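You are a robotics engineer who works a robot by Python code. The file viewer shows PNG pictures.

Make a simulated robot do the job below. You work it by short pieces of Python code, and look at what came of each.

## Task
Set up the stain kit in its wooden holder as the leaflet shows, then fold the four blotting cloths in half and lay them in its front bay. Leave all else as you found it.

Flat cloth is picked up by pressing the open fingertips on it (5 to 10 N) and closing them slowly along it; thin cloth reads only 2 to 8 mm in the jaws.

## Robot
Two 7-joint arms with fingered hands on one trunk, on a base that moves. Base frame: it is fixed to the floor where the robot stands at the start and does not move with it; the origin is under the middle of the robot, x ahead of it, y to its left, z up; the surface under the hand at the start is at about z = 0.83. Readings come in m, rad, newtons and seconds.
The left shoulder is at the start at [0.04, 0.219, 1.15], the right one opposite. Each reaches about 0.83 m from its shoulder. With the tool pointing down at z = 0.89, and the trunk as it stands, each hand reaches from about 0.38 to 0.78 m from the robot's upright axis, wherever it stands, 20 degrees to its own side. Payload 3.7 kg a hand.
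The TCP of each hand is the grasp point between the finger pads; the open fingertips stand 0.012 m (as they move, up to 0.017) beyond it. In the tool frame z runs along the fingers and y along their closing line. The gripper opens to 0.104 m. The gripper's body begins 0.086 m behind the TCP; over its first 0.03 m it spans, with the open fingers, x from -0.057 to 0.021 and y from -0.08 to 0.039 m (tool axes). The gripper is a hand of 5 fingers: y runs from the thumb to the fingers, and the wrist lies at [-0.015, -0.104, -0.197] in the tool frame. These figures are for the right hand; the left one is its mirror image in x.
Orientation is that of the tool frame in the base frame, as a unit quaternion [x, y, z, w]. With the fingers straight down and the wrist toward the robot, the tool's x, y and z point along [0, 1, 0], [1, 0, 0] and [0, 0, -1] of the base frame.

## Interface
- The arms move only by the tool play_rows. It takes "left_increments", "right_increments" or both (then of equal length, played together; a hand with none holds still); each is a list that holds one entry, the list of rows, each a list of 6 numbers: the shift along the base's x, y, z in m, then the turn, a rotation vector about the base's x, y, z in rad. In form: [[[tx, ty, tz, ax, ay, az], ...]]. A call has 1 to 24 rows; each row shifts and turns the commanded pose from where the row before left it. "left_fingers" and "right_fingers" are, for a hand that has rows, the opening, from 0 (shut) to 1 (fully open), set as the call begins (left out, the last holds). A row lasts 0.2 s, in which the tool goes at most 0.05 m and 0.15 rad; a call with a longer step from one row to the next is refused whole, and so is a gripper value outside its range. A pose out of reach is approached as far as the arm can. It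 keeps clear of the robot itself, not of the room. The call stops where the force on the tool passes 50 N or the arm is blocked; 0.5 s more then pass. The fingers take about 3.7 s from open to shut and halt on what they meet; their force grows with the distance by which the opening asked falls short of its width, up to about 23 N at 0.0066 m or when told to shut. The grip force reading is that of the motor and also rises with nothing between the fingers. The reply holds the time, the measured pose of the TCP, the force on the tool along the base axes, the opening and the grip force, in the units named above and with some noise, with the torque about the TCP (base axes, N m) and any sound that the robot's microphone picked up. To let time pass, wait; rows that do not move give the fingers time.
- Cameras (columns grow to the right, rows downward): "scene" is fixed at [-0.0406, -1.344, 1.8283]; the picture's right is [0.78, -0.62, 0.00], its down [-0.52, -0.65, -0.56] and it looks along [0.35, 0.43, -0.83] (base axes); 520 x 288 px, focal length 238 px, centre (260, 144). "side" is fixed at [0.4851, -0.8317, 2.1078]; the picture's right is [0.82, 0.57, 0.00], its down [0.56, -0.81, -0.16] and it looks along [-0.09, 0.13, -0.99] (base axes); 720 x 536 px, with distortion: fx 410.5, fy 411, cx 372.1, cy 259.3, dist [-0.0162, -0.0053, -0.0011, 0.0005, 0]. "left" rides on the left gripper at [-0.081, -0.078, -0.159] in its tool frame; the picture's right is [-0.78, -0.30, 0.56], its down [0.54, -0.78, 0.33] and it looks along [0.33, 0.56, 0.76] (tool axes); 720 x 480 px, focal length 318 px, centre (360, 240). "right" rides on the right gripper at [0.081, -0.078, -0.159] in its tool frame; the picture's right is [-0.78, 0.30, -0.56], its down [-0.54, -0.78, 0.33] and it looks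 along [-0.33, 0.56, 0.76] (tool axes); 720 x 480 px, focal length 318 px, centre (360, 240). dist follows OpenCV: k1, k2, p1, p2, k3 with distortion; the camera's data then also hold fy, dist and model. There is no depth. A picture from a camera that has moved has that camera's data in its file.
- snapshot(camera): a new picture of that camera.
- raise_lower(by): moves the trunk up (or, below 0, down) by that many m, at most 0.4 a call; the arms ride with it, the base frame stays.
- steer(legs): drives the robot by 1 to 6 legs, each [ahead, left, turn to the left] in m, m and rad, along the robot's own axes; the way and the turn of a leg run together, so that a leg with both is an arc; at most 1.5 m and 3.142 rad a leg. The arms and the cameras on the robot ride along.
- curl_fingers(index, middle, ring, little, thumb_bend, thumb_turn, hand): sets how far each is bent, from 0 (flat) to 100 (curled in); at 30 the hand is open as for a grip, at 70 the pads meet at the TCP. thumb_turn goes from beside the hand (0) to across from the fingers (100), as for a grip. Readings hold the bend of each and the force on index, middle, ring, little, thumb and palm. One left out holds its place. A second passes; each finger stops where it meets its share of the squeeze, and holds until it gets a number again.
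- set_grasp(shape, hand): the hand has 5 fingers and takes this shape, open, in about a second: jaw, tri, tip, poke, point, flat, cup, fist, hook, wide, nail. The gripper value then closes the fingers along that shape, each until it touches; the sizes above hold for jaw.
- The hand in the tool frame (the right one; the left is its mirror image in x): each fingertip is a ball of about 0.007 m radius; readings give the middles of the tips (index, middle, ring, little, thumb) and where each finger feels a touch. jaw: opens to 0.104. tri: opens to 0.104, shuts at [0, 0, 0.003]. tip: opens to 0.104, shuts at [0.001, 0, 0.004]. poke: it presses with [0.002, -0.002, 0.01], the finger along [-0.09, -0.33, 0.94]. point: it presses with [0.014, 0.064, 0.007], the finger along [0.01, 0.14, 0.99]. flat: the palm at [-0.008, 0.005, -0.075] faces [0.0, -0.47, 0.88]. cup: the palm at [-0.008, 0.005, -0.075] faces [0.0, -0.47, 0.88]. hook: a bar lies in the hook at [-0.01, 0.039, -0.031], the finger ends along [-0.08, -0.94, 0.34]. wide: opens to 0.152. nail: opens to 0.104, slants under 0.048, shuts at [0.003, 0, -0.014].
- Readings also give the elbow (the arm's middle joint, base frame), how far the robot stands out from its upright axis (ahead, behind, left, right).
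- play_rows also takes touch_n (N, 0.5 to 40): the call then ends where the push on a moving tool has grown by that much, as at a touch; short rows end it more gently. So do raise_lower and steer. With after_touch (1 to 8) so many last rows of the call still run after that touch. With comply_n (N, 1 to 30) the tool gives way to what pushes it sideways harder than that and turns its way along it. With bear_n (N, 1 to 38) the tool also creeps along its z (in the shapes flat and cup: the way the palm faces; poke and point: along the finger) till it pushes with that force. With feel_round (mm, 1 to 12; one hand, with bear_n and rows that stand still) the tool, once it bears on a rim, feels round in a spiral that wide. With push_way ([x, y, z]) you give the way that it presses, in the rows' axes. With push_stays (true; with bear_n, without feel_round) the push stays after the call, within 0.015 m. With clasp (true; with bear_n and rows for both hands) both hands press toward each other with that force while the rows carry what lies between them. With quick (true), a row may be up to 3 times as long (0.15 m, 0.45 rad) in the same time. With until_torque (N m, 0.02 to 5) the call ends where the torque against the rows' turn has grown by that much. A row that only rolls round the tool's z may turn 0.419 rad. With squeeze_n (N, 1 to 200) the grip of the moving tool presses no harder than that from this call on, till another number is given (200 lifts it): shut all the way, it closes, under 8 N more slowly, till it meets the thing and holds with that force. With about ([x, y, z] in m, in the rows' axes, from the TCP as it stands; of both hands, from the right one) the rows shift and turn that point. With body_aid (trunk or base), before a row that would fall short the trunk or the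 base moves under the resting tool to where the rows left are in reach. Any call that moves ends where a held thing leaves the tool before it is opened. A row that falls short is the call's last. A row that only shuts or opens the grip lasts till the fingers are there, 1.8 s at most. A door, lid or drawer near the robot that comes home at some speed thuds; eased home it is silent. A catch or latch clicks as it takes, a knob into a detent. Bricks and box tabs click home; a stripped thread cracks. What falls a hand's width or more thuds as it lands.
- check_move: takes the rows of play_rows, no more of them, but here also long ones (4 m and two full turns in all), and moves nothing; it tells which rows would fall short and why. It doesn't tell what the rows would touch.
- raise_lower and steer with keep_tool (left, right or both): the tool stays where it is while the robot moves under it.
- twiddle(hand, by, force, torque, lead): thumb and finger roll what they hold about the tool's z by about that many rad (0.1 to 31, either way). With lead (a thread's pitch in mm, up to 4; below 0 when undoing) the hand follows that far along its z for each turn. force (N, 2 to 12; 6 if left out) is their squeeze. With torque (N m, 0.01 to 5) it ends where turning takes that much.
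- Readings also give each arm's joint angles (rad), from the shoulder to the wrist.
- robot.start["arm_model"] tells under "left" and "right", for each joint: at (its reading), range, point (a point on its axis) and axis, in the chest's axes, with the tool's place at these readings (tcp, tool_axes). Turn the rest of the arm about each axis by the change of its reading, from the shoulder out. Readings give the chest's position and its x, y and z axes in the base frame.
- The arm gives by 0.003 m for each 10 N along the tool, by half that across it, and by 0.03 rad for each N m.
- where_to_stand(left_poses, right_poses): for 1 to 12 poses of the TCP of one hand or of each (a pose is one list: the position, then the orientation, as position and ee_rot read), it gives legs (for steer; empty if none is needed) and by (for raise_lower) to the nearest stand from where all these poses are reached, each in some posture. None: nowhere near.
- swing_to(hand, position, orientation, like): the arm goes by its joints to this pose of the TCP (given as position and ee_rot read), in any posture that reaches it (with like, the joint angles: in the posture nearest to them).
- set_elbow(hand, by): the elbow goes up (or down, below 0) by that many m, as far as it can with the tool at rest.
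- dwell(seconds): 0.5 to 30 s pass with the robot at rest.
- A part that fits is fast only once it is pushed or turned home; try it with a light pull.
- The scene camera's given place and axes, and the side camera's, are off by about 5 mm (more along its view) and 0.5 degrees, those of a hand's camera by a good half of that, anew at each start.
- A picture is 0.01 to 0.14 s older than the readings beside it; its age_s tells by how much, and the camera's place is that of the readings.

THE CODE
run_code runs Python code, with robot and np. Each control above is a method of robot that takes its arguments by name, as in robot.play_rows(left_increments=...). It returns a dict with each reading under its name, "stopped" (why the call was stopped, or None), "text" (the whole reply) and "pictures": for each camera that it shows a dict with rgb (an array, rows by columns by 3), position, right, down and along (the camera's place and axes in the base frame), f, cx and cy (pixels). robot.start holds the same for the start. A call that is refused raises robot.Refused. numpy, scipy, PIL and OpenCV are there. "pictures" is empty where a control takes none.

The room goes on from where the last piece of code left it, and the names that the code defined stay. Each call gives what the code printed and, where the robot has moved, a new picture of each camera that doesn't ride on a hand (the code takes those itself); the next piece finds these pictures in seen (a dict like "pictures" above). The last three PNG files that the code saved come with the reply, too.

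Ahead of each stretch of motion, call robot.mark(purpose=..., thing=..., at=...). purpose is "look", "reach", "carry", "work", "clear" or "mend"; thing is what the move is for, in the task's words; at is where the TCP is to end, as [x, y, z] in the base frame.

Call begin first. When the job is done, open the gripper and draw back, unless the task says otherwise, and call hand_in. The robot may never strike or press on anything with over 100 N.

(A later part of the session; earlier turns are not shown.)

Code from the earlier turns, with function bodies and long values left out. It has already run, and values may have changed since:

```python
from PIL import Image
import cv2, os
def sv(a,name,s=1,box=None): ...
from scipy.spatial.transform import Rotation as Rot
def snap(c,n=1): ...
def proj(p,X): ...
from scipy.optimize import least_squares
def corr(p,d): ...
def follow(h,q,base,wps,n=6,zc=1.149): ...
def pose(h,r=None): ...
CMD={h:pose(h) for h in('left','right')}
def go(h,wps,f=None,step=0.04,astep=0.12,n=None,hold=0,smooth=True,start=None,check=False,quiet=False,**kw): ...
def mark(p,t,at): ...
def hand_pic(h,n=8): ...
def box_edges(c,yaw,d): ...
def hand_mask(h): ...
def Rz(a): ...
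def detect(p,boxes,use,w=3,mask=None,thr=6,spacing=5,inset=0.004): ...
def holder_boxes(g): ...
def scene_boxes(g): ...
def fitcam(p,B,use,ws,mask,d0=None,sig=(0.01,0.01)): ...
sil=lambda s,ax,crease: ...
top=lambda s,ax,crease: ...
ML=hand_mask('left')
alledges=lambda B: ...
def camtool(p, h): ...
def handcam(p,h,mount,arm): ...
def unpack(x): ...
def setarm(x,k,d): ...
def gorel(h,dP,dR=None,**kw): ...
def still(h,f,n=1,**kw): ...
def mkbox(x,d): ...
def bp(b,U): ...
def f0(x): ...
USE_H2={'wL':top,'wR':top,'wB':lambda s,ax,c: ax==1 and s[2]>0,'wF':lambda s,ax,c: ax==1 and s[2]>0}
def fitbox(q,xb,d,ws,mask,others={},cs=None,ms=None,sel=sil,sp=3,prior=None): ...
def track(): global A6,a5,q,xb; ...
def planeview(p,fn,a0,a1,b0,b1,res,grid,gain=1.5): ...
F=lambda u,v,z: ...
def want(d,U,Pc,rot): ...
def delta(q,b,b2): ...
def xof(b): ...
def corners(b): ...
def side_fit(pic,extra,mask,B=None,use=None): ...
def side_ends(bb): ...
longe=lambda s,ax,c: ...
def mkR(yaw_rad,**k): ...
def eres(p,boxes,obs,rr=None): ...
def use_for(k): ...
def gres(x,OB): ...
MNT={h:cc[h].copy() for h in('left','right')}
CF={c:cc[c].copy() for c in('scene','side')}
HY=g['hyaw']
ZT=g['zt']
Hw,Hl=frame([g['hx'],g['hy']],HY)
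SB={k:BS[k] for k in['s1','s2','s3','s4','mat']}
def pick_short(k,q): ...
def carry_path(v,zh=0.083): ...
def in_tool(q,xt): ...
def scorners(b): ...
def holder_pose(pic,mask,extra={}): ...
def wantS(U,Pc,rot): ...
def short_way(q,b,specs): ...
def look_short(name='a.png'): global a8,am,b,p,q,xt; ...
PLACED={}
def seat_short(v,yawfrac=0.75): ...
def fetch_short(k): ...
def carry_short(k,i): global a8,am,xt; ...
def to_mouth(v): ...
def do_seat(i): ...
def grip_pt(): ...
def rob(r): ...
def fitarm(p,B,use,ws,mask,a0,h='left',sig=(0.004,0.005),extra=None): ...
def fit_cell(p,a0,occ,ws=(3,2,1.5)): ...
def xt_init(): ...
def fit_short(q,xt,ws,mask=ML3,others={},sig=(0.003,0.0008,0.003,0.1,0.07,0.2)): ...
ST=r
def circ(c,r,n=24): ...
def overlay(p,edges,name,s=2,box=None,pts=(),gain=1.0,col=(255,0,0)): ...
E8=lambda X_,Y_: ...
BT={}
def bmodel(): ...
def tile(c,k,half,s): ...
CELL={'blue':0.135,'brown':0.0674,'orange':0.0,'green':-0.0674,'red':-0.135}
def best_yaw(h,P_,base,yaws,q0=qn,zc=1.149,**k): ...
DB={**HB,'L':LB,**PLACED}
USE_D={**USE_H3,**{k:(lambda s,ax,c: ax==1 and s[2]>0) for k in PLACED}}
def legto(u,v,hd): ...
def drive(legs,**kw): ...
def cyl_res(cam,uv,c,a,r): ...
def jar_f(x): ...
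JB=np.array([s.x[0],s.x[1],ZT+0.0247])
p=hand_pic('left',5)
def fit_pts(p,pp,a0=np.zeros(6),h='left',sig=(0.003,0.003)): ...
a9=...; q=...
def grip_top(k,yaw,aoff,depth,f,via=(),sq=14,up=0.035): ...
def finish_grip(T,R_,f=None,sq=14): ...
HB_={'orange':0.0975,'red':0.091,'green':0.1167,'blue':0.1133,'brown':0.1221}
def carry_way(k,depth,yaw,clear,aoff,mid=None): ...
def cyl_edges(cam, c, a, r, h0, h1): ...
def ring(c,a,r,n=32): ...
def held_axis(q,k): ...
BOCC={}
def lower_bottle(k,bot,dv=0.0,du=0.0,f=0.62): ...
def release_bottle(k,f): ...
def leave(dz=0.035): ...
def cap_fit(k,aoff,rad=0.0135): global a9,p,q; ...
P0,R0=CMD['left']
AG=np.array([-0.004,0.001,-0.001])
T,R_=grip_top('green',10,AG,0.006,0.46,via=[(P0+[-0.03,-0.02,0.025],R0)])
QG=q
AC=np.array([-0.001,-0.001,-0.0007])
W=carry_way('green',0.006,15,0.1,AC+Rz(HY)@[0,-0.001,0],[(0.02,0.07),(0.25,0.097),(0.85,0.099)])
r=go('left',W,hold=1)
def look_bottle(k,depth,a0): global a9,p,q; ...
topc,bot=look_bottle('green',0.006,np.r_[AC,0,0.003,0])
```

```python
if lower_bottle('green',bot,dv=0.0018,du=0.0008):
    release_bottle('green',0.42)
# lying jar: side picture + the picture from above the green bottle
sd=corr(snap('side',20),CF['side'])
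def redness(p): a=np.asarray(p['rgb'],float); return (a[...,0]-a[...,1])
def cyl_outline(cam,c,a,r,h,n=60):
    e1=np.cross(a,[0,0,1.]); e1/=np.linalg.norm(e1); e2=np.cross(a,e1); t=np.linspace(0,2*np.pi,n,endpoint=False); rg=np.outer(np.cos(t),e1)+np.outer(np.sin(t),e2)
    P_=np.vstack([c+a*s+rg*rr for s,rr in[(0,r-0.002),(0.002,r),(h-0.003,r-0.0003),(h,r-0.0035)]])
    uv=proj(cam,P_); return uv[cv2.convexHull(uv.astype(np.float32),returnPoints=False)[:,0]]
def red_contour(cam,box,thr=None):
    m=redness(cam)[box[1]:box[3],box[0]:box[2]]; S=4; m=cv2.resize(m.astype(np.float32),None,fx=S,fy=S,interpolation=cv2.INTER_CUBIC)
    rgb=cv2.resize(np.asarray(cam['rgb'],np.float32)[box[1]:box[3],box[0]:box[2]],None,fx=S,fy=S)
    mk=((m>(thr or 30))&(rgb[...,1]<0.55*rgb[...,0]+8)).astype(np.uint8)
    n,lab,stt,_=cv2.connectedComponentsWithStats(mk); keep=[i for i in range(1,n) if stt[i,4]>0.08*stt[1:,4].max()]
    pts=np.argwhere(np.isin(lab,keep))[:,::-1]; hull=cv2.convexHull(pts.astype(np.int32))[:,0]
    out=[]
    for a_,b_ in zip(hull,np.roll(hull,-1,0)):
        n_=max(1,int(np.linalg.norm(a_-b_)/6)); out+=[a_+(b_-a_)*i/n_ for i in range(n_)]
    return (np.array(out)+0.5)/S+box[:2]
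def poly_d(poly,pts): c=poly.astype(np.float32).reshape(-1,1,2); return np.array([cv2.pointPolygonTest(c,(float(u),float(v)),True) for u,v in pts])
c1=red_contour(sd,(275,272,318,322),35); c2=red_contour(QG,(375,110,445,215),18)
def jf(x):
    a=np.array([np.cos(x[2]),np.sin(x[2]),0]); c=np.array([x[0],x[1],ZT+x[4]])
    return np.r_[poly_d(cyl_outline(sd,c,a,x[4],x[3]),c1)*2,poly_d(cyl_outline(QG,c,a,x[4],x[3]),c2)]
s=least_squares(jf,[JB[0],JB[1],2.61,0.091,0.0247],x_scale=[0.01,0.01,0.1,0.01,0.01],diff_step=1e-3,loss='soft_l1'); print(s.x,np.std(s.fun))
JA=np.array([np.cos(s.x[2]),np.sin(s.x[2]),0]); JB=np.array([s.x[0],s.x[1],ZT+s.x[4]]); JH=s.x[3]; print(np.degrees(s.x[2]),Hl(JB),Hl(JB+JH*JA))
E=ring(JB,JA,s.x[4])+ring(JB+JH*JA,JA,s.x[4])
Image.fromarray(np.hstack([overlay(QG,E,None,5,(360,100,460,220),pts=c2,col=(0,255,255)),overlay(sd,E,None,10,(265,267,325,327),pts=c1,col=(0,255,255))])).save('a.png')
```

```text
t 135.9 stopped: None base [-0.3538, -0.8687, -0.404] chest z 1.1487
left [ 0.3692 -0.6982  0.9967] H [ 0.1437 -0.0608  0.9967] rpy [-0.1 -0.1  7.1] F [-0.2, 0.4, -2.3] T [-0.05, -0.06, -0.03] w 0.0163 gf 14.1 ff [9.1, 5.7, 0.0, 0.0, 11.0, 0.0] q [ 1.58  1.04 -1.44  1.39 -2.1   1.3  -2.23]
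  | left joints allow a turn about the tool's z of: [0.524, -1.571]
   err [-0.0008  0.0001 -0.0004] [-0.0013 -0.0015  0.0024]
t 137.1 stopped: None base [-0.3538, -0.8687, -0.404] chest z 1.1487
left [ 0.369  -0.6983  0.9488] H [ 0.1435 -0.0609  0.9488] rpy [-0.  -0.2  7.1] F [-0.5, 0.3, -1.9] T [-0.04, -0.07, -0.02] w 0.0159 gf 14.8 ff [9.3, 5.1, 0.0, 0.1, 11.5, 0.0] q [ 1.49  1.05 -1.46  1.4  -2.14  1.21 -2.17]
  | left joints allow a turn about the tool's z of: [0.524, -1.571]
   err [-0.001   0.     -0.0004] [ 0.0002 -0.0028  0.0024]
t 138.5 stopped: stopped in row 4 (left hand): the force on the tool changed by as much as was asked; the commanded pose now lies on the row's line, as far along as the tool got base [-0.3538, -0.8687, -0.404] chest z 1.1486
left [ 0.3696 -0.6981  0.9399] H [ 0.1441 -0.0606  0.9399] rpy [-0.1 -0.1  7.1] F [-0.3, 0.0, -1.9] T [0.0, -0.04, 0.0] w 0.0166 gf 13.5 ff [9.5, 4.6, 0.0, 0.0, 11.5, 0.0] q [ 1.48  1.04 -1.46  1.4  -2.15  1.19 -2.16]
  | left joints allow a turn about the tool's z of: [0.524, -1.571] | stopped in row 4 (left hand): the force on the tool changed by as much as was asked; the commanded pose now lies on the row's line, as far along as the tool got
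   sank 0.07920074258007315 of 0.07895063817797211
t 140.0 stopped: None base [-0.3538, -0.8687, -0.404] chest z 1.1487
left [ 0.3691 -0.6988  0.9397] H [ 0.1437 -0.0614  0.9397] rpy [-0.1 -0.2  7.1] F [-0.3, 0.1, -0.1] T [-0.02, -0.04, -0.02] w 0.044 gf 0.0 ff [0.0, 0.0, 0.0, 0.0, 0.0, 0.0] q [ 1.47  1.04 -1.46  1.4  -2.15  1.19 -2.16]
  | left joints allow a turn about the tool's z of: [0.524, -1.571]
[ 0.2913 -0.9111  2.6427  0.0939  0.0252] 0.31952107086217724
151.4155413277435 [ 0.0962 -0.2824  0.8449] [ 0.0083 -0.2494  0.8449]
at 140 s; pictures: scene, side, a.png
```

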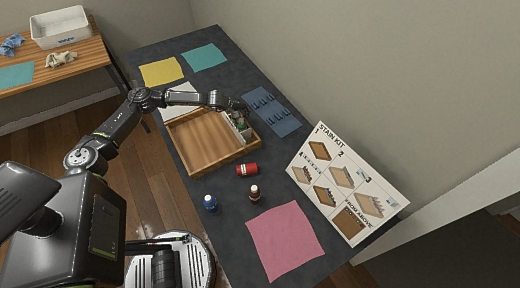

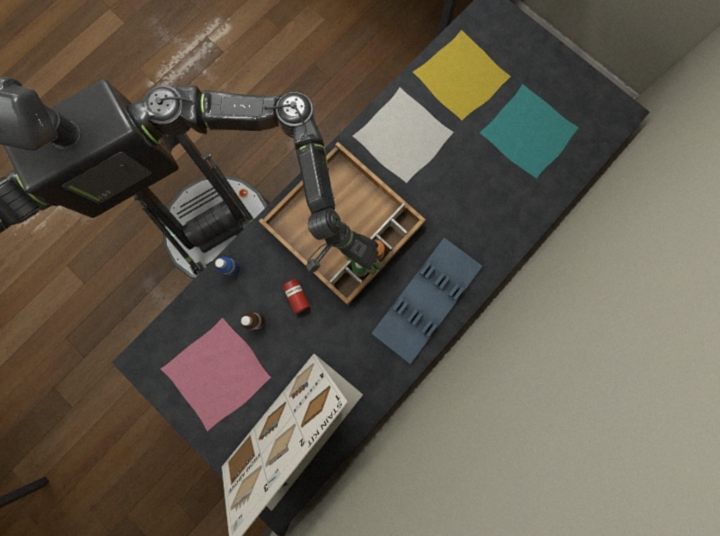

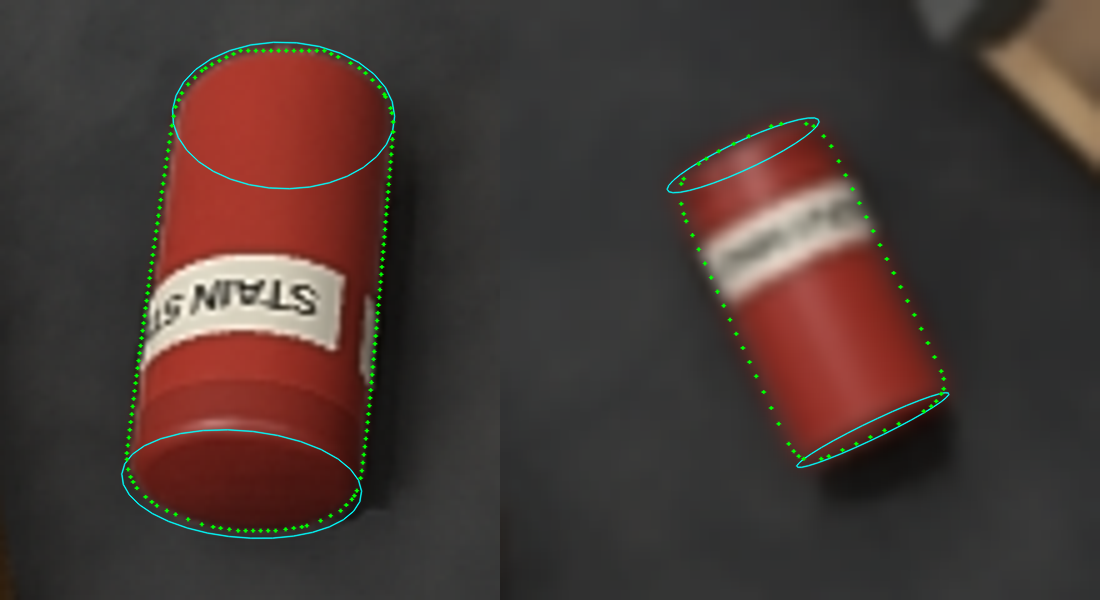

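```python
def Rjar(a,n,th):
    th=np.radians(th); z=-a*np.sin(th)-n*np.cos(th); x=a*np.cos(th)-n*np.sin(th); return np.array([x,np.cross(z,x),z]).T
UP=np.array([0,0,1.])
def dirH(deg): return Rz(HY+np.radians(deg))[:,0]
x_,y_,th_=ST['robot x, y, heading']; BASE=(x_,y_,th_)
for th in(30,38):
  R1=Rjar(JA,UP,th); G1=JB+(JH-0.0145)*JA-0.0035*R1[:,2]
  for phi in(0,-20,-40):
    R2=Rjar(UP,dirH(phi-90),th); G2=F(0.1433,-0.135,0.009+JH-0.0145)-0.0035*R2[:,2]
    o=follow('left',ST['left_joint angles'],BASE,[('above',(G1+[0,0,0.08],R1)),('pick',(G1,R1)),('up',(G1+[0,0,0.1],R1)),('hover',(G2+[0,0,0.08],R2)),('place',(G2,R2))],5)
    print(th,phi,np.degrees(Rot.from_matrix(R2@R1.T).magnitude()).round(),[(k,float(round(e,3)),float(round(m,2))) for k,q_,e,m,el in o]); print('    ',o[1][1].round(2),o[4][1].round(2),o[4][4].round(2))
    for nm,G_,R_x in(('pick',G1,R1),('place',G2,R2)):
        print('       ',nm,'wrist',(Hl(G_+R_x@[0.015,-0.104,-0.197])-[0,0,ZT]).round(3),'cam',(Hl(G_+R_x@[-0.081,-0.078,-0.159])-[0,0,ZT]).round(3),'corner',(Hl(G_+R_x@[0.057,0.039,-0.086])-[0,0,ZT]).round(3))
```

```text
30 0 109.0 [('above', 0.0, 0.22), ('pick', 0.0, 0.29), ('up', 0.0, 0.34), ('hover', 0.0, 0.32), ('place', 0.0, 0.34)]
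     [ 1.63  0.54 -2.11  1.82 -2.29  1.6  -0.03] [ 1.64  0.37 -2.21  1.12 -2.33  1.52 -2.27] [ 0.09 -0.71  1.16]
        pick wrist [-0.121 -0.312  0.191] cam [-0.016 -0.324  0.206] corner [-0.052 -0.185  0.074]
        place wrist [ 0.039 -0.301  0.202] cam [ 0.065 -0.316  0.099] corner [ 0.182 -0.184  0.182]
30 -20 120.0 [('above', 0.0, 0.22), ('pick', 0.0, 0.29), ('up', 0.0, 0.34), ('hover', 0.0, 0.3), ('place', 0.0, 0.28)]
     [ 1.63  0.54 -2.11  1.82 -2.29  1.6  -0.03] [ 1.71  0.57 -2.24  1.48 -2.58  1.36 -2.27] [ 0.08 -0.64  1.18]
        pick wrist [-0.121 -0.312  0.191] cam [-0.016 -0.324  0.206] corner [-0.052 -0.185  0.074]
        place wrist [-0.011 -0.256  0.202] cam [ 0.008 -0.279  0.099] corner [ 0.163 -0.194  0.182]
30 -40 132.0 [('above', 0.0, 0.22), ('pick', 0.0, 0.29), ('up', 0.0, 0.34), ('hover', 0.0, 0.18), ('place', 0.004, 0.02)]
     [ 1.63  0.54 -2.11  1.82 -2.29  1.6  -0.03] [ 1.73  0.79 -2.24  1.69 -2.84  1.11 -2.37] [ 0.07 -0.57  1.17]
        pick wrist [-0.121 -0.312  0.191] cam [-0.016 -0.324  0.206] corner [-0.052 -0.185  0.074]
        place wrist [-0.043 -0.195  0.202] cam [-0.033 -0.224  0.099] corner [ 0.142 -0.198  0.182]
38 0 109.0 [('above', 0.0, 0.2), ('pick', 0.0, 0.27), ('up', 0.0, 0.33), ('hover', 0.0, 0.38), ('place', 0.0, 0.4)]
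     [ 1.61  0.54 -2.16  1.88 -2.43  1.62  0.13] [ 1.67  0.44 -2.16  1.19 -2.31  1.47 -2.23] [ 0.09 -0.68  1.17]
        pick wrist [-0.141 -0.304  0.174] cam [-0.039 -0.315  0.203] corner [-0.058 -0.183  0.061]
        place wrist [ 0.039 -0.284  0.224] cam [ 0.065 -0.313  0.125] corner [ 0.182 -0.17   0.188]
38 -20 120.0 [('above', 0.0, 0.2), ('pick', 0.0, 0.27), ('up', 0.0, 0.33), ('hover', 0.0, 0.37), ('place', 0.0, 0.33)]
     [ 1.61  0.54 -2.16  1.88 -2.43  1.62  0.13] [ 1.72  0.64 -2.16  1.5  -2.53  1.29 -2.3 ] [ 0.08 -0.62  1.18]
        pick wrist [-0.141 -0.304  0.174] cam [-0.039 -0.315  0.203] corner [-0.058 -0.183  0.061]
        place wrist [-0.005 -0.239  0.224] cam [ 0.009 -0.276  0.125] corner [ 0.168 -0.182  0.188]
38 -40 132.0 [('above', 0.0, 0.2), ('pick', 0.0, 0.27), ('up', 0.0, 0.33), ('hover', 0.0, 0.28), ('place', 0.0, 0.12)]
     [ 1.61  0.54 -2.16  1.88 -2.43  1.62  0.13] [ 1.69  0.87 -2.09  1.68 -2.75  1.02 -2.49] [ 0.06 -0.55  1.16]
        pick wrist [-0.141 -0.304  0.174] cam [-0.039 -0.315  0.203] corner [-0.058 -0.183  0.061]
        place wrist [-0.032 -0.182  0.224] cam [-0.031 -0.221  0.125] corner [ 0.15  -0.187  0.188]
at 140 s; pictures: none, as the robot has not moved
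```

```python
leave()
P0,R0=CMD['left']
BT['blue']=BT['blue']+[0.0005,-0.001,0]
AG=np.array([-0.0035,0.001,-0.0012])
T,R_=grip_top('blue',10,AG,0.006,0.44,via=[(P0+[-0.03,-0.02,0.012],R0)])
cap_fit('blue',AG)
```

```text
t 140.9 stopped: None base [-0.3538, -0.8687, -0.404] chest z 1.1487
left [ 0.369  -0.6987  0.9748] H [ 0.1436 -0.0613  0.9748] rpy [-0.1 -0.1  7.1] F [-0.1, 0.1, 0.0] T [-0.02, -0.01, -0.01] w 0.044 gf 0.0 ff [0.0, 0.1, 0.0, 0.0, 0.0, 0.1] q [ 1.53  1.04 -1.44  1.4  -2.12  1.26 -2.2 ]
  | left joints allow a turn about the tool's z of: [0.524, -1.571]
   err [-0.0006 -0.0006 -0.0001] [0. 0. 0.]
t 144.9 stopped: None base [-0.3538, -0.8687, -0.404] chest z 1.1491
left [ 0.0334 -0.9339  0.9499] H [-0.156  -0.3409  0.9499] rpy [-0.2 -0.2  2.3] F [0.0, 0.0, 0.1] T [-0.01, 0.01, 0.0] w 0.0455 gf 0.3 ff [0.0, 0.0, 0.1, 0.0, 0.1, 0.0] q [ 1.84  0.46 -1.83  2.3  -1.98  1.73 -0.87]
  | left joints allow a turn about the tool's z of: [1.571, -4.538]
   err [-0.0008  0.0012 -0.0013] [-0.0028 -0.0029  0.0048]
 arm [-0.0004  0.0041 -0.0022  0.0013  0.0022  0.0031] 126 0.42
 cap in tool [-0.0041 -0.0023  0.0149]
at 145 s; pictures: scene, side, a.png
```

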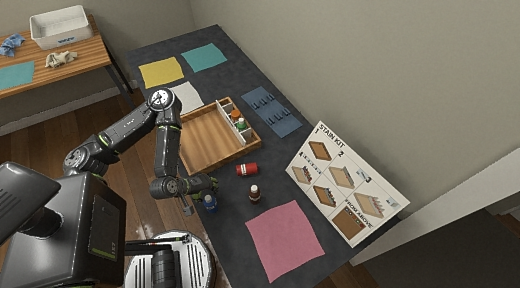

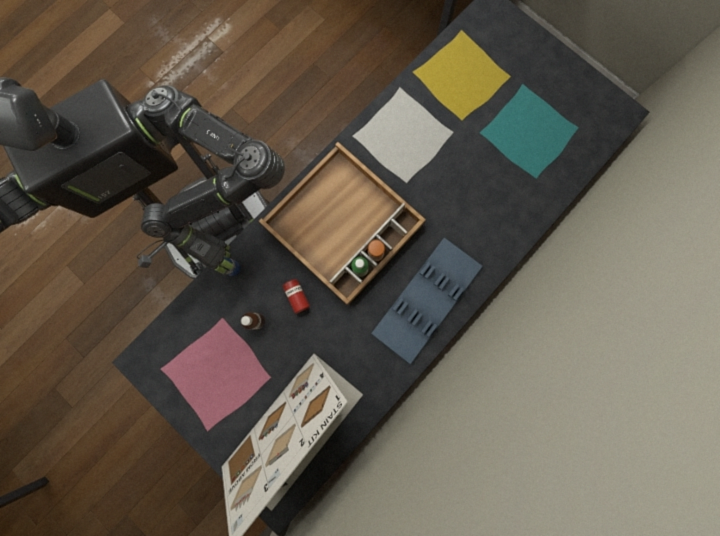

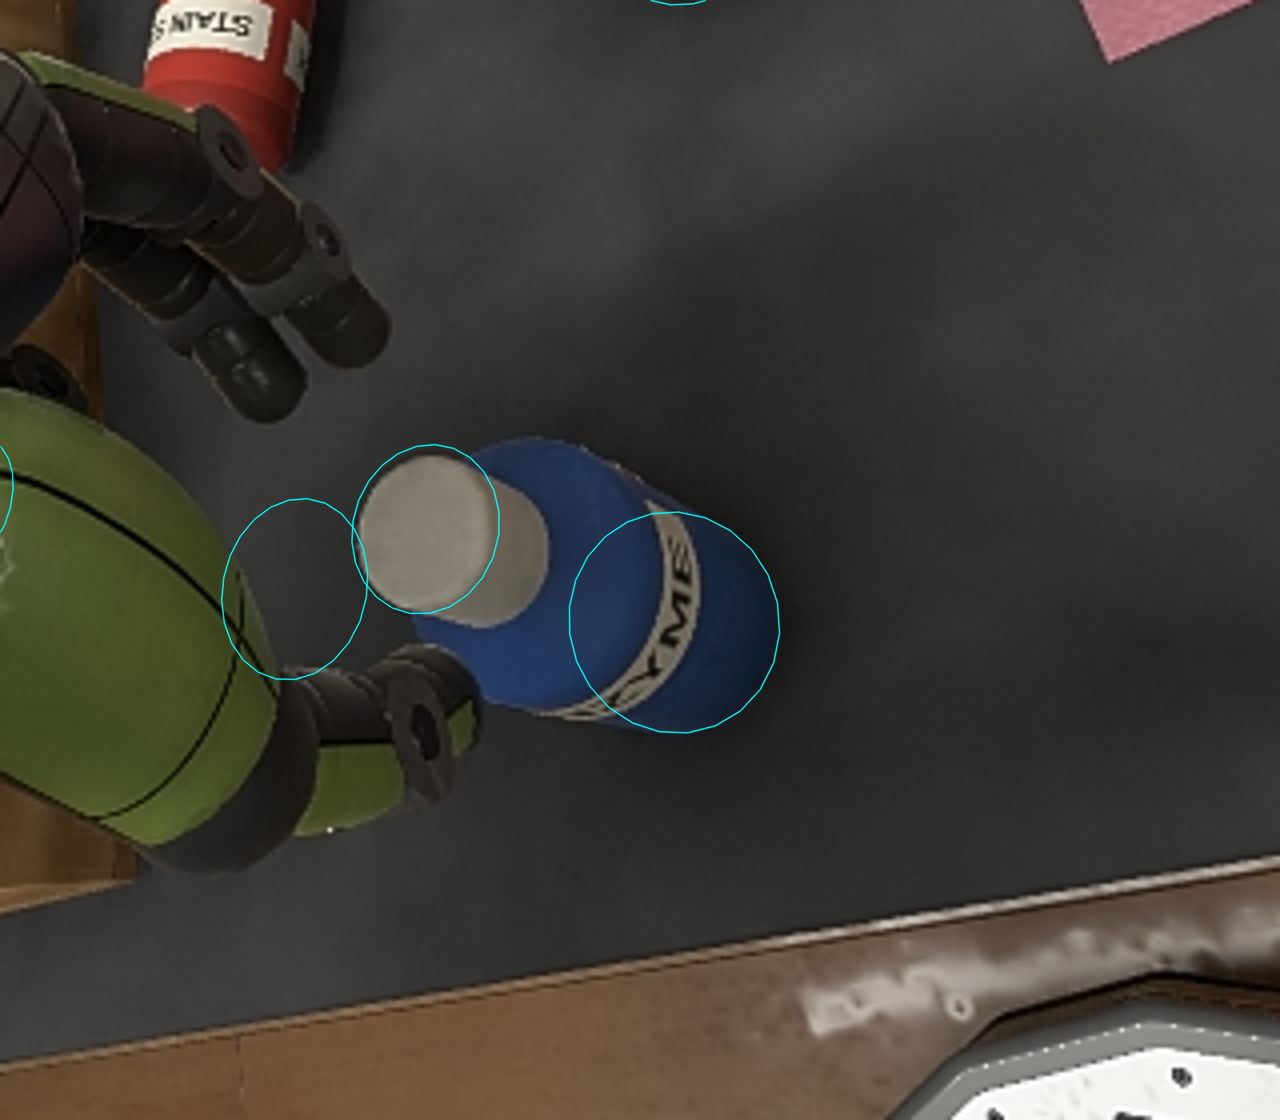

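```python
def capT(k,depth,dx=0,dy=0):
    c=q['R'].T@(BT[k]-q['P']); return CMD['left'][0]+q['R']@(c+[dx,dy,depth])
r=finish_grip(capT('blue',0.0065,0,-0.0004),R_)
W=carry_way('blue',0.006,32,0.1,AC+Rz(HY)@[0,-0.002,0],[(0.03,0.07),(0.18,0.1),(0.8,0.115)])
P_=W[-2][0]; W[-2]=(P_+Rz(HY)@[-0.01,0.03,0],W[-2][1])
go('left',W,check=True)
mark('carry','blue bottle',F(0.1433,CELL['blue'],0.115))
print([np.round(Hl(w[0])-[0,0,ZT],3) for w in W])
```

```text
t 145.8 stopped: None base [-0.3538, -0.8687, -0.404] chest z 1.1491
left [ 0.0316 -0.9385  0.9288] H [-0.1571 -0.3457  0.9288] rpy [-0.1 -0.2  2.3] F [-0.2, 0.0, 0.0] T [-0.01, -0.02, 0.0] w 0.0455 gf 0.0 ff [0.0, 0.1, 0.0, 0.0, 0.1, 0.0] q [ 1.79  0.43 -1.87  2.29 -2.04  1.72 -0.83]
  | left joints allow a turn about the tool's z of: [1.571, -4.538]
   err [-0.0002  0.0007 -0.001 ] [-0.0013 -0.0043  0.0048]
t 147.7 stopped: None base [-0.3538, -0.8687, -0.404] chest z 1.1491
left [ 0.0313 -0.9383  0.9288] H [-0.1575 -0.3456  0.9288] rpy [-0.2 -0.2  2.3] F [-0.1, 0.4, 0.2] T [-0.03, 0.02, -0.02] w 0.0166 gf 12.4 ff [6.1, 7.4, 0.0, 0.1, 12.0, 0.0] q [ 1.79  0.43 -1.87  2.29 -2.04  1.72 -0.83]
  | left joints allow a turn about the tool's z of: [1.571, -4.538]
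[[-0.0081, 0.013, 0.0042], [0.0092, 0.0147, 0.0035], [0.025, -0.0055, -0.0598], [0.0359, -0.0086, -0.0652], [0.0007, -0.0184, 0.0032]]
17 every row is in reach
left fingertips at the last pose, as now bent (base frame): [[0.412, -0.503, 1.011], [0.406, -0.487, 1.011], [0.38, -0.48, 1.075], [0.374, -0.471, 1.081], [0.38, -0.508, 1.012]]
[array([-0.157, -0.346,  0.135]), array([-0.148, -0.332,  0.177]), array([-0.103, -0.259,  0.207]), array([0.074, 0.071, 0.222]), array([0.144, 0.138, 0.196])]
at 148 s; pictures: scene, side
```

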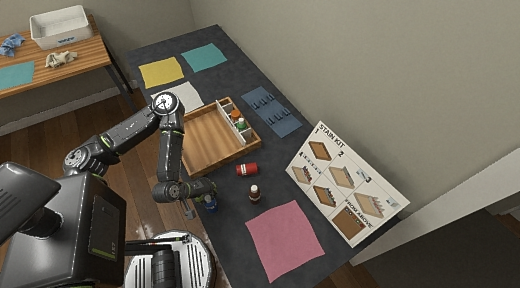

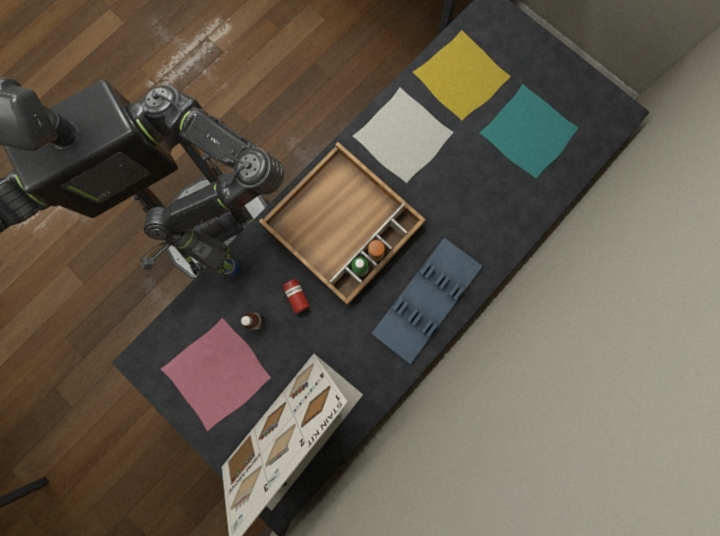

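```python
r=go('left',W,hold=1); print(r['left_fingertips'])
topc,bot=look_bottle('blue',0.0065,np.r_[AC,0,0.003,0])
```

```text
t 151.8 stopped: None base [-0.3538, -0.8687, -0.404] chest z 1.1481
left [ 0.3969 -0.4983  1.0148] H [0.1433 0.141  1.0148] rpy [-0.1 -0.1 24.1] F [0.1, 0.2, -1.8] T [-0.03, 0.01, -0.01] w 0.0148 gf 13.9 ff [5.4, 7.1, 0.0, 0.1, 12.6, 0.0] q [ 1.9   1.18 -1.87  1.04 -1.89  1.14 -2.39]
  | left joints allow a turn about the tool's z of: [0.349, -1.047]
   err [-0.0004  0.003  -0.0009] [-0.0011 -0.0017  0.0015]
[[-0.0085, 0.0112, 0.0042], [0.0092, 0.0147, 0.0035], [0.0259, -0.0042, -0.0657], [0.0371, -0.0056, -0.0704], [0.0007, -0.0184, 0.0032]]
 arm [-0.0014 -0.002  -0.0026 -0.0006  0.0044  0.0014] 228 0.52
 grip [ 0.0032 -0.0014  0.003 ] 0.017183655542052246 top [138.7 140.4 199.2] bottom [138.6 140.3  85.9]
at 152 s; pictures: scene, side, a.png
```

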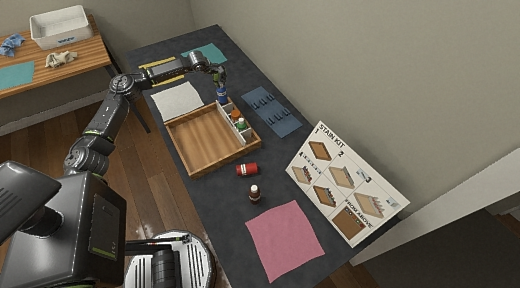

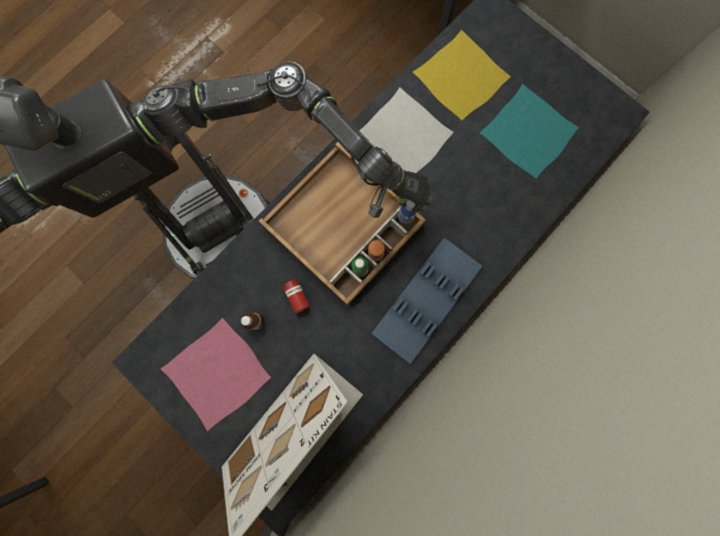

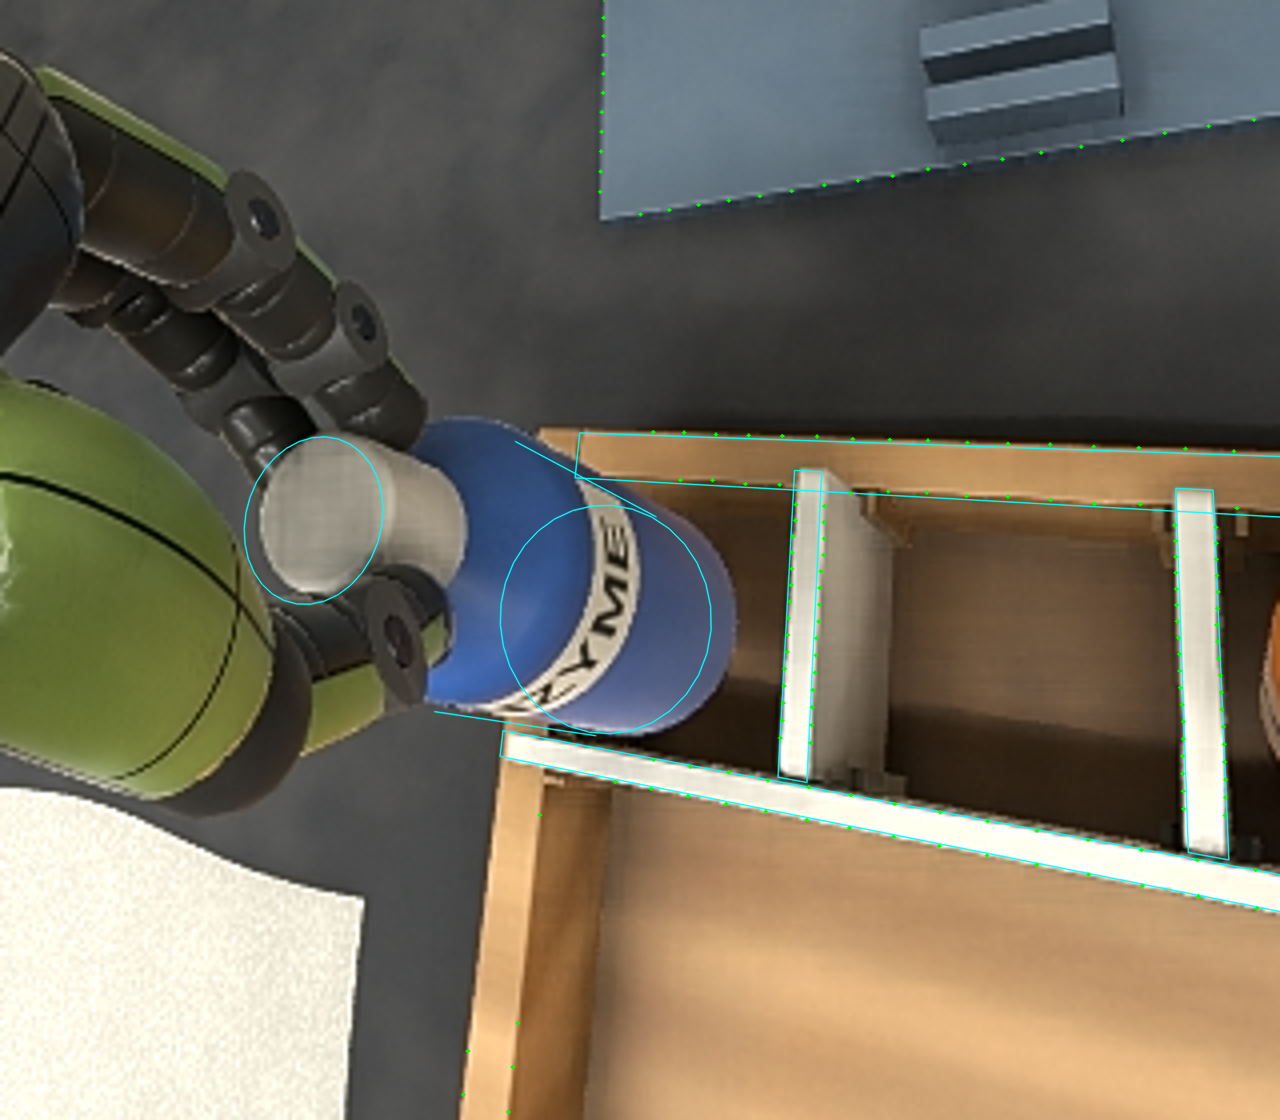

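```python
assert lower_bottle('blue',bot,dv=0.0048,du=-0.001)
release_bottle('blue',0.42)
leave()
P0,R0=CMD['left']
AG=np.array([-0.001,0.002,0.0])
T,R_=grip_top('brown',8,AG,0.006,0.44,via=[(P0+[-0.03,-0.03,0.018],R0)])
cap_fit('brown',AG)
```

```text
t 153.7 stopped: None base [-0.3538, -0.8687, -0.404] chest z 1.1481
left [ 0.4005 -0.5013  0.9929] H [0.1473 0.1386 0.9929] rpy [-0.1 -0.2 23.9] F [-0.4, 0.0, -2.0] T [0.0, -0.06, -0.01] w 0.0144 gf 13.8 ff [5.3, 8.2, 0.1, 0.0, 13.1, 0.1] q [ 1.86  1.17 -1.87  1.03 -1.89  1.1  -2.37]
  | left joints allow a turn about the tool's z of: [0.349, -1.047]
   err [-0.0004  0.001  -0.0008] [-0.0005 -0.0044 -0.0013]
t 154.9 stopped: None base [-0.3538, -0.8687, -0.404] chest z 1.1481
left [ 0.4    -0.5014  0.9469] H [0.1468 0.1384 0.9469] rpy [-0.1 -0.2 23.9] F [0.1, 0.3, -2.2] T [-0.03, 0.0, -0.01] w 0.0144 gf 14.0 ff [5.6, 7.8, 0.0, 0.0, 13.0, 0.0] q [ 1.76  1.18 -1.89  1.05 -1.9   1.   -2.31]
  | left joints allow a turn about the tool's z of: [0.349, -1.047]
   err [-0.0009  0.0009 -0.0009] [-0.0005 -0.0044 -0.0013]
t 156.2 stopped: stopped in row 4 (left hand): the force on the tool changed by as much as was asked; the commanded pose now lies on the row's line, as far along as the tool got base [-0.3538, -0.8687, -0.404] chest z 1.1481
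left [ 0.3998 -0.502   0.9401] H [0.1467 0.1378 0.9401] rpy [-0.1 -0.2 23.9] F [0.1, -0.1, -1.1] T [-0.03, 0.01, -0.01] w 0.0144 gf 13.4 ff [5.6, 8.2, 0.1, 0.1, 13.4, 0.0] q [ 1.74  1.18 -1.89  1.05 -1.91  0.99 -2.3 ]
  | left joints allow a turn about the tool's z of: [0.349, -1.047] | stopped in row 4 (left hand): the force on the tool changed by as much as was asked; the commanded pose now lies on the row's line, as far along as the tool got
   sank 0.07560074258007321 of 0.07685380630003825
t 157.7 stopped: None base [-0.3538, -0.8687, -0.404] chest z 1.1481
left [ 0.3997 -0.502   0.9403] H [0.1466 0.1378 0.9403] rpy [-0.1 -0.2 23.9] F [0.1, 0.1, -0.2] T [-0.02, 0.0, -0.01] w 0.0433 gf 0.1 ff [0.0, 0.0, 0.0, 0.0, 0.0, 0.1] q [ 1.74  1.18 -1.89  1.05 -1.91  0.98 -2.3 ]
  | left joints allow a turn about the tool's z of: [0.349, -1.047]
t 158.7 stopped: None base [-0.3538, -0.8687, -0.404] chest z 1.1481
left [ 0.4    -0.5021  0.9758] H [0.1469 0.1377 0.9758] rpy [-0.1 -0.2 23.9] F [0.1, 0.5, -0.3] T [-0.06, 0.0, -0.04] w 0.0433 gf 0.1 ff [0.0, 0.0, 0.0, 0.0, 0.0, 0.0] q [ 1.81  1.18 -1.86  1.04 -1.9   1.07 -2.34]
  | left joints allow a turn about the tool's z of: [0.349, -1.047]
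   err [ 0.0002 -0.0001  0.0007] [0. 0. 0.]
t 163.4 stopped: None base [-0.3538, -0.8687, -0.404] chest z 1.1475
left [ 0.197  -1.0213  0.9582] H [ 0.0182 -0.4047  0.9582] rpy [-0.  -0.2  0.2] F [-0.2, 0.1, 0.0] T [-0.01, -0.01, 0.01] w 0.0448 gf 0.0 ff [0.1, 0.1, 0.0, 0.0, 0.0, 0.1] q [ 1.75  0.36 -1.79  1.6  -2.05  1.47 -1.44]
  | left joints allow a turn about the tool's z of: [1.222, -1.571]
   err [ 0.0008  0.0002 -0.0006] [-0.     -0.0028  0.0029]
 arm [-0.0011  0.0016 -0.0004 -0.0001  0.003   0.002 ] 11 0.05
 cap in tool [ 0.0004 -0.0005  0.0163]
at 163 s; pictures: scene, side, a.png
```

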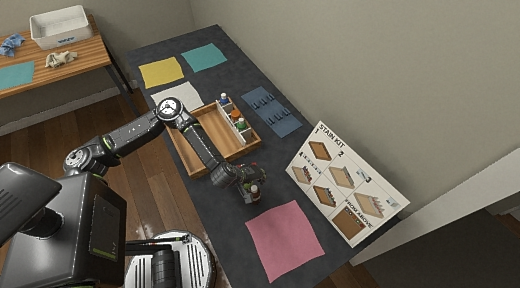

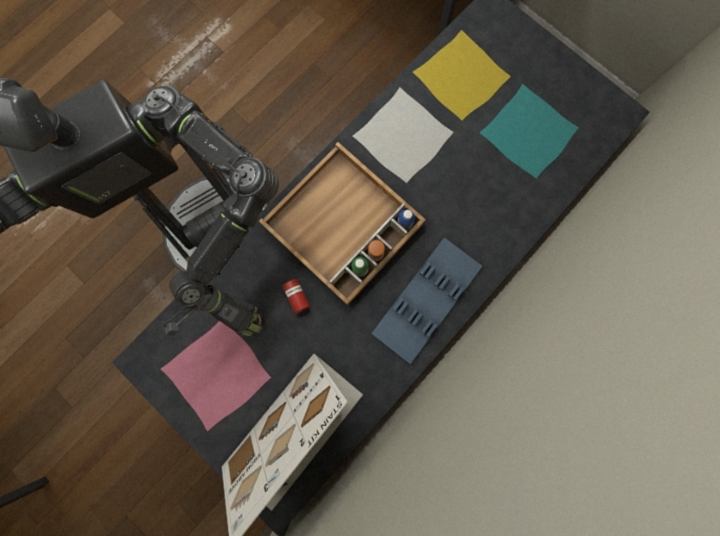

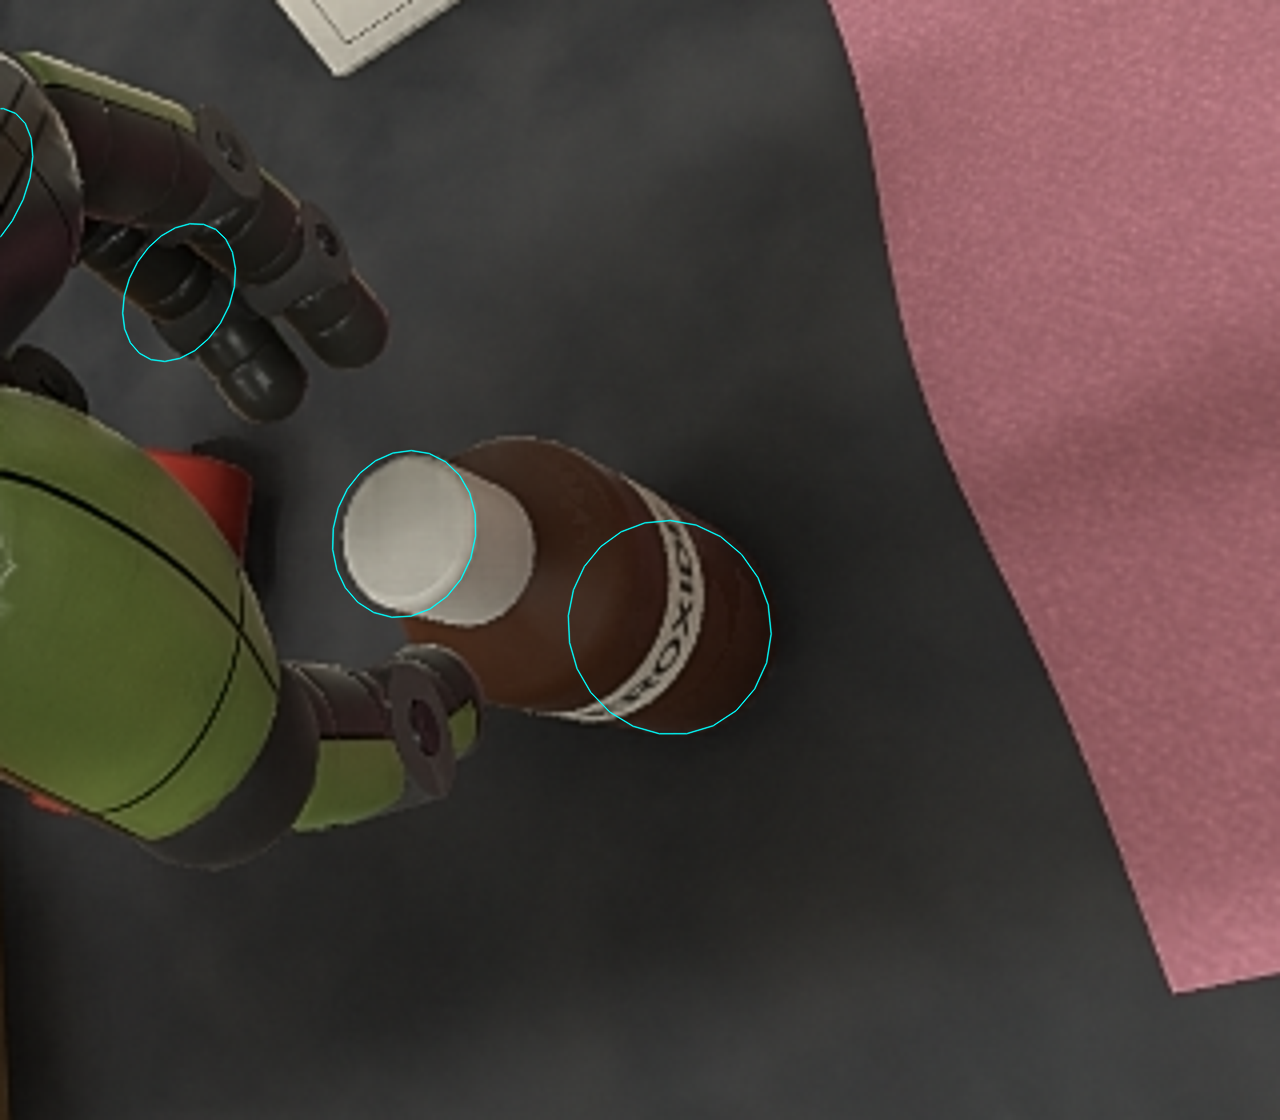

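```python
import inspect
ps=corr(snap('side',4),CF['side']); sv(ps['rgb'],'a.png',2)
ph=hand_pic('left',4); sv(ph['rgb'],'b.png',1.5)
print(CMD['left'][0], pose('left')[0], capT('brown',0.0065))
```

```text
[ 0.1962 -1.0215  0.9588] [ 0.197  -1.0213  0.9582] [ 0.1957 -1.021   0.936 ]
at 163 s; pictures: a.png, b.png
```

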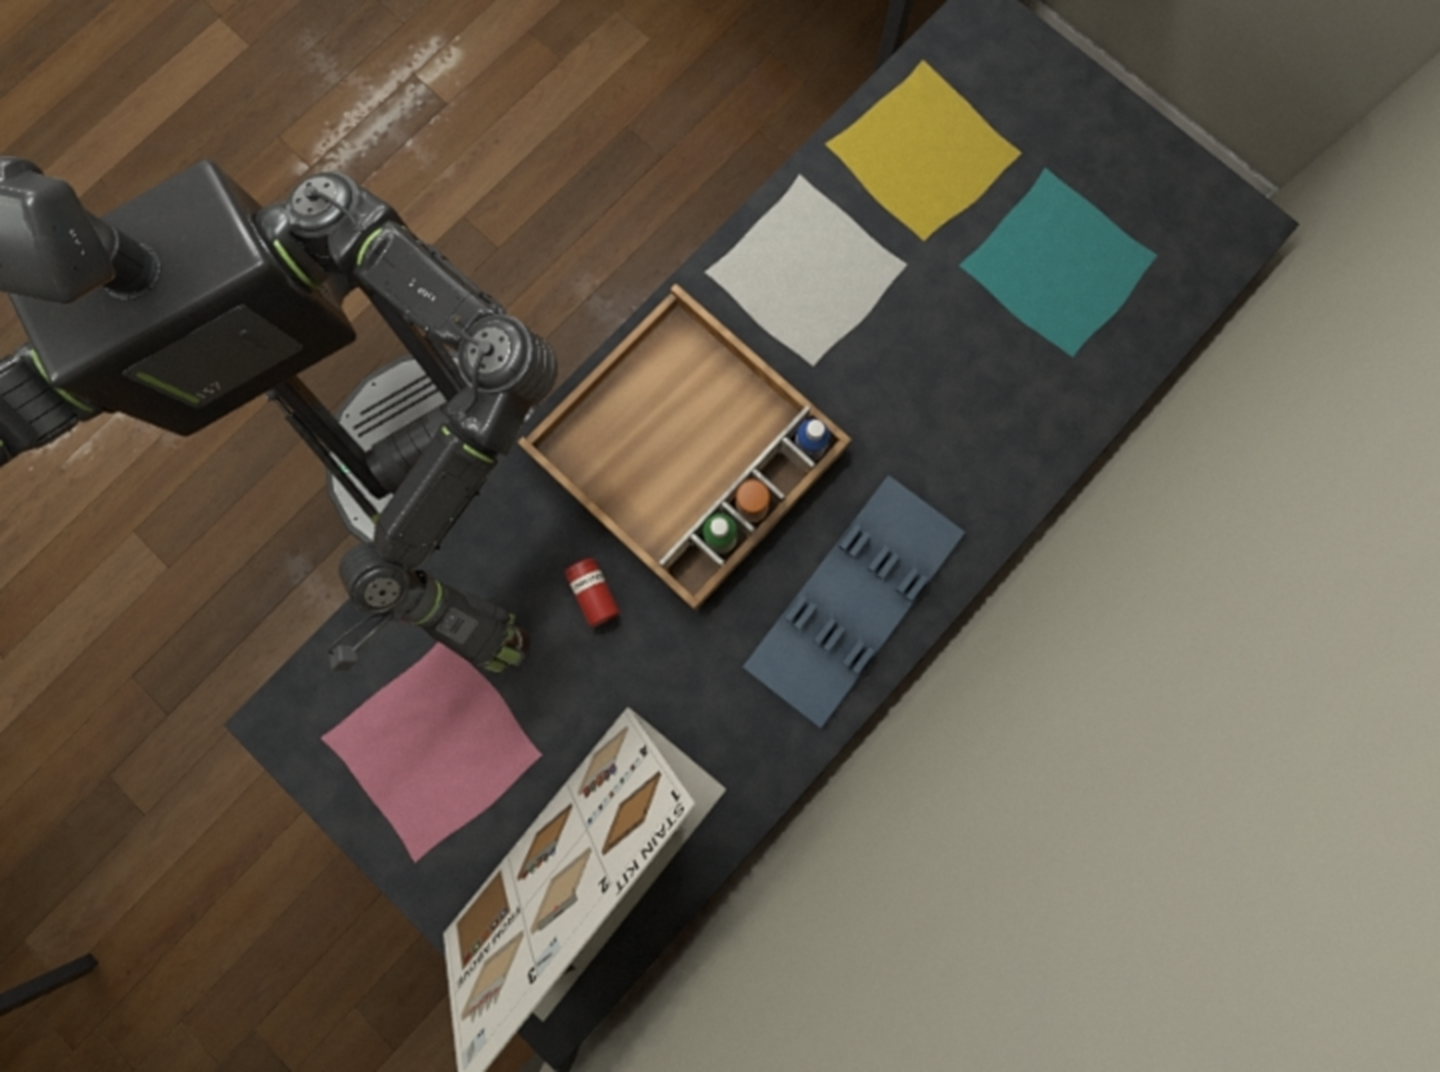

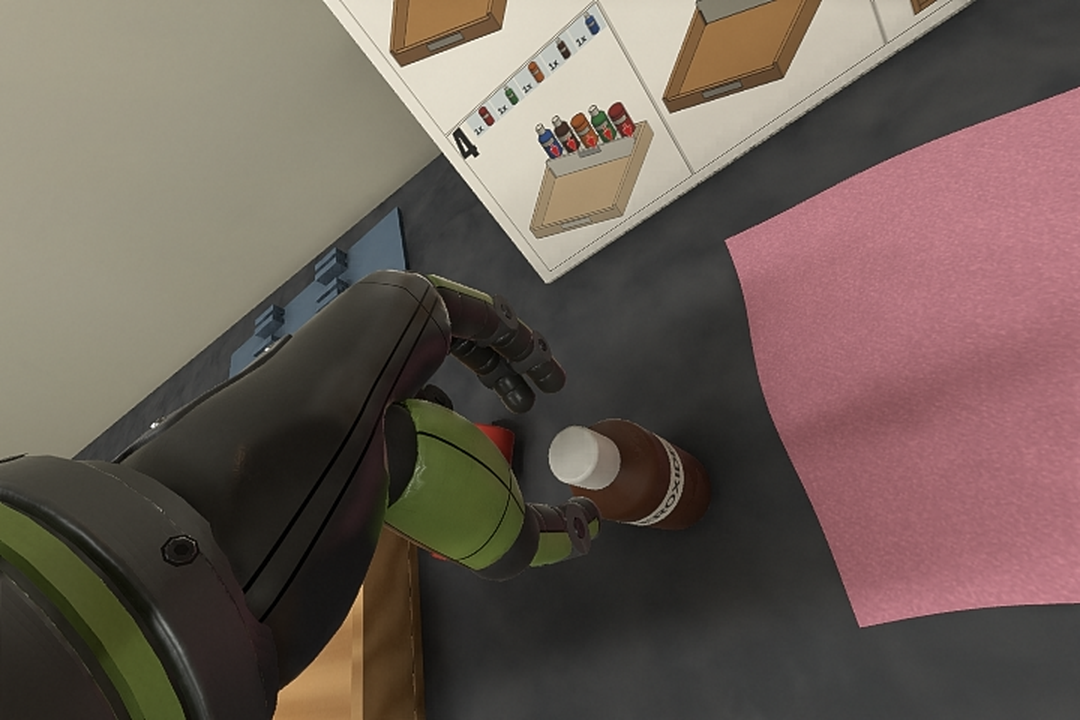

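```python
r=finish_grip(capT('brown',0.0065),R_)
W=carry_way('brown',0.006,25,0.1,AC+Rz(HY)@[0,-0.002,0],[(0.2,0.085),(0.42,0.135),(0.55,0.146),(0.86,0.14)])
for w in W: print((Hl(w[0])-[0,0,ZT+HB_['brown']-0.006]).round(3))
go('left',W,hold=1,check=True)
```

```text
t 164.2 stopped: None base [-0.3538, -0.8687, -0.404] chest z 1.1475
left [ 0.1964 -1.0213  0.9353] H [ 0.0176 -0.4048  0.9353] rpy [0.  0.  0.1] F [-0.2, 0.0, 0.0] T [0.0, -0.02, 0.0] w 0.0448 gf 0.0 ff [0.1, 0.0, 0.0, 0.0, 0.1, 0.0] q [ 1.72  0.36 -1.82  1.6  -2.09  1.44 -1.42]
  | left joints allow a turn about the tool's z of: [1.222, -1.571]
   err [ 0.0007 -0.0003 -0.0007] [0.     0.     0.0015]
t 166.1 stopped: None base [-0.3538, -0.8687, -0.404] chest z 1.1475
left [ 0.1966 -1.0209  0.9358] H [ 0.0177 -0.4044  0.9358] rpy [-0.  -0.2  0.2] F [-0.7, 0.1, 1.3] T [0.01, -0.01, 0.02] w 0.0152 gf 9.8 ff [5.1, 3.5, 0.0, 0.0, 9.1, 0.0] q [ 1.72  0.36 -1.81  1.6  -2.09  1.44 -1.42]
  | left joints allow a turn about the tool's z of: [1.222, -1.571]
[[-0.0093, 0.0146, 0.0048], [0.0084, 0.0118, 0.0044], [0.0248, -0.0067, -0.0602], [0.0359, -0.0071, -0.0666], [-0.0001, -0.0174, 0.003]]
[ 0.017 -0.405  0.025]
[ 0.042 -0.31   0.085]
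[ 0.07  -0.205  0.135]
[ 0.087 -0.143  0.146]
[0.126 0.004 0.14 ]
[0.144 0.071 0.089]
17 every row is in reach
left fingertips at the last pose, as now bent (base frame): [[0.405, -0.572, 1.02], [0.397, -0.556, 1.02], [0.374, -0.546, 1.084], [0.371, -0.536, 1.09], [0.371, -0.573, 1.021]]
at 166 s; pictures: scene, side
```

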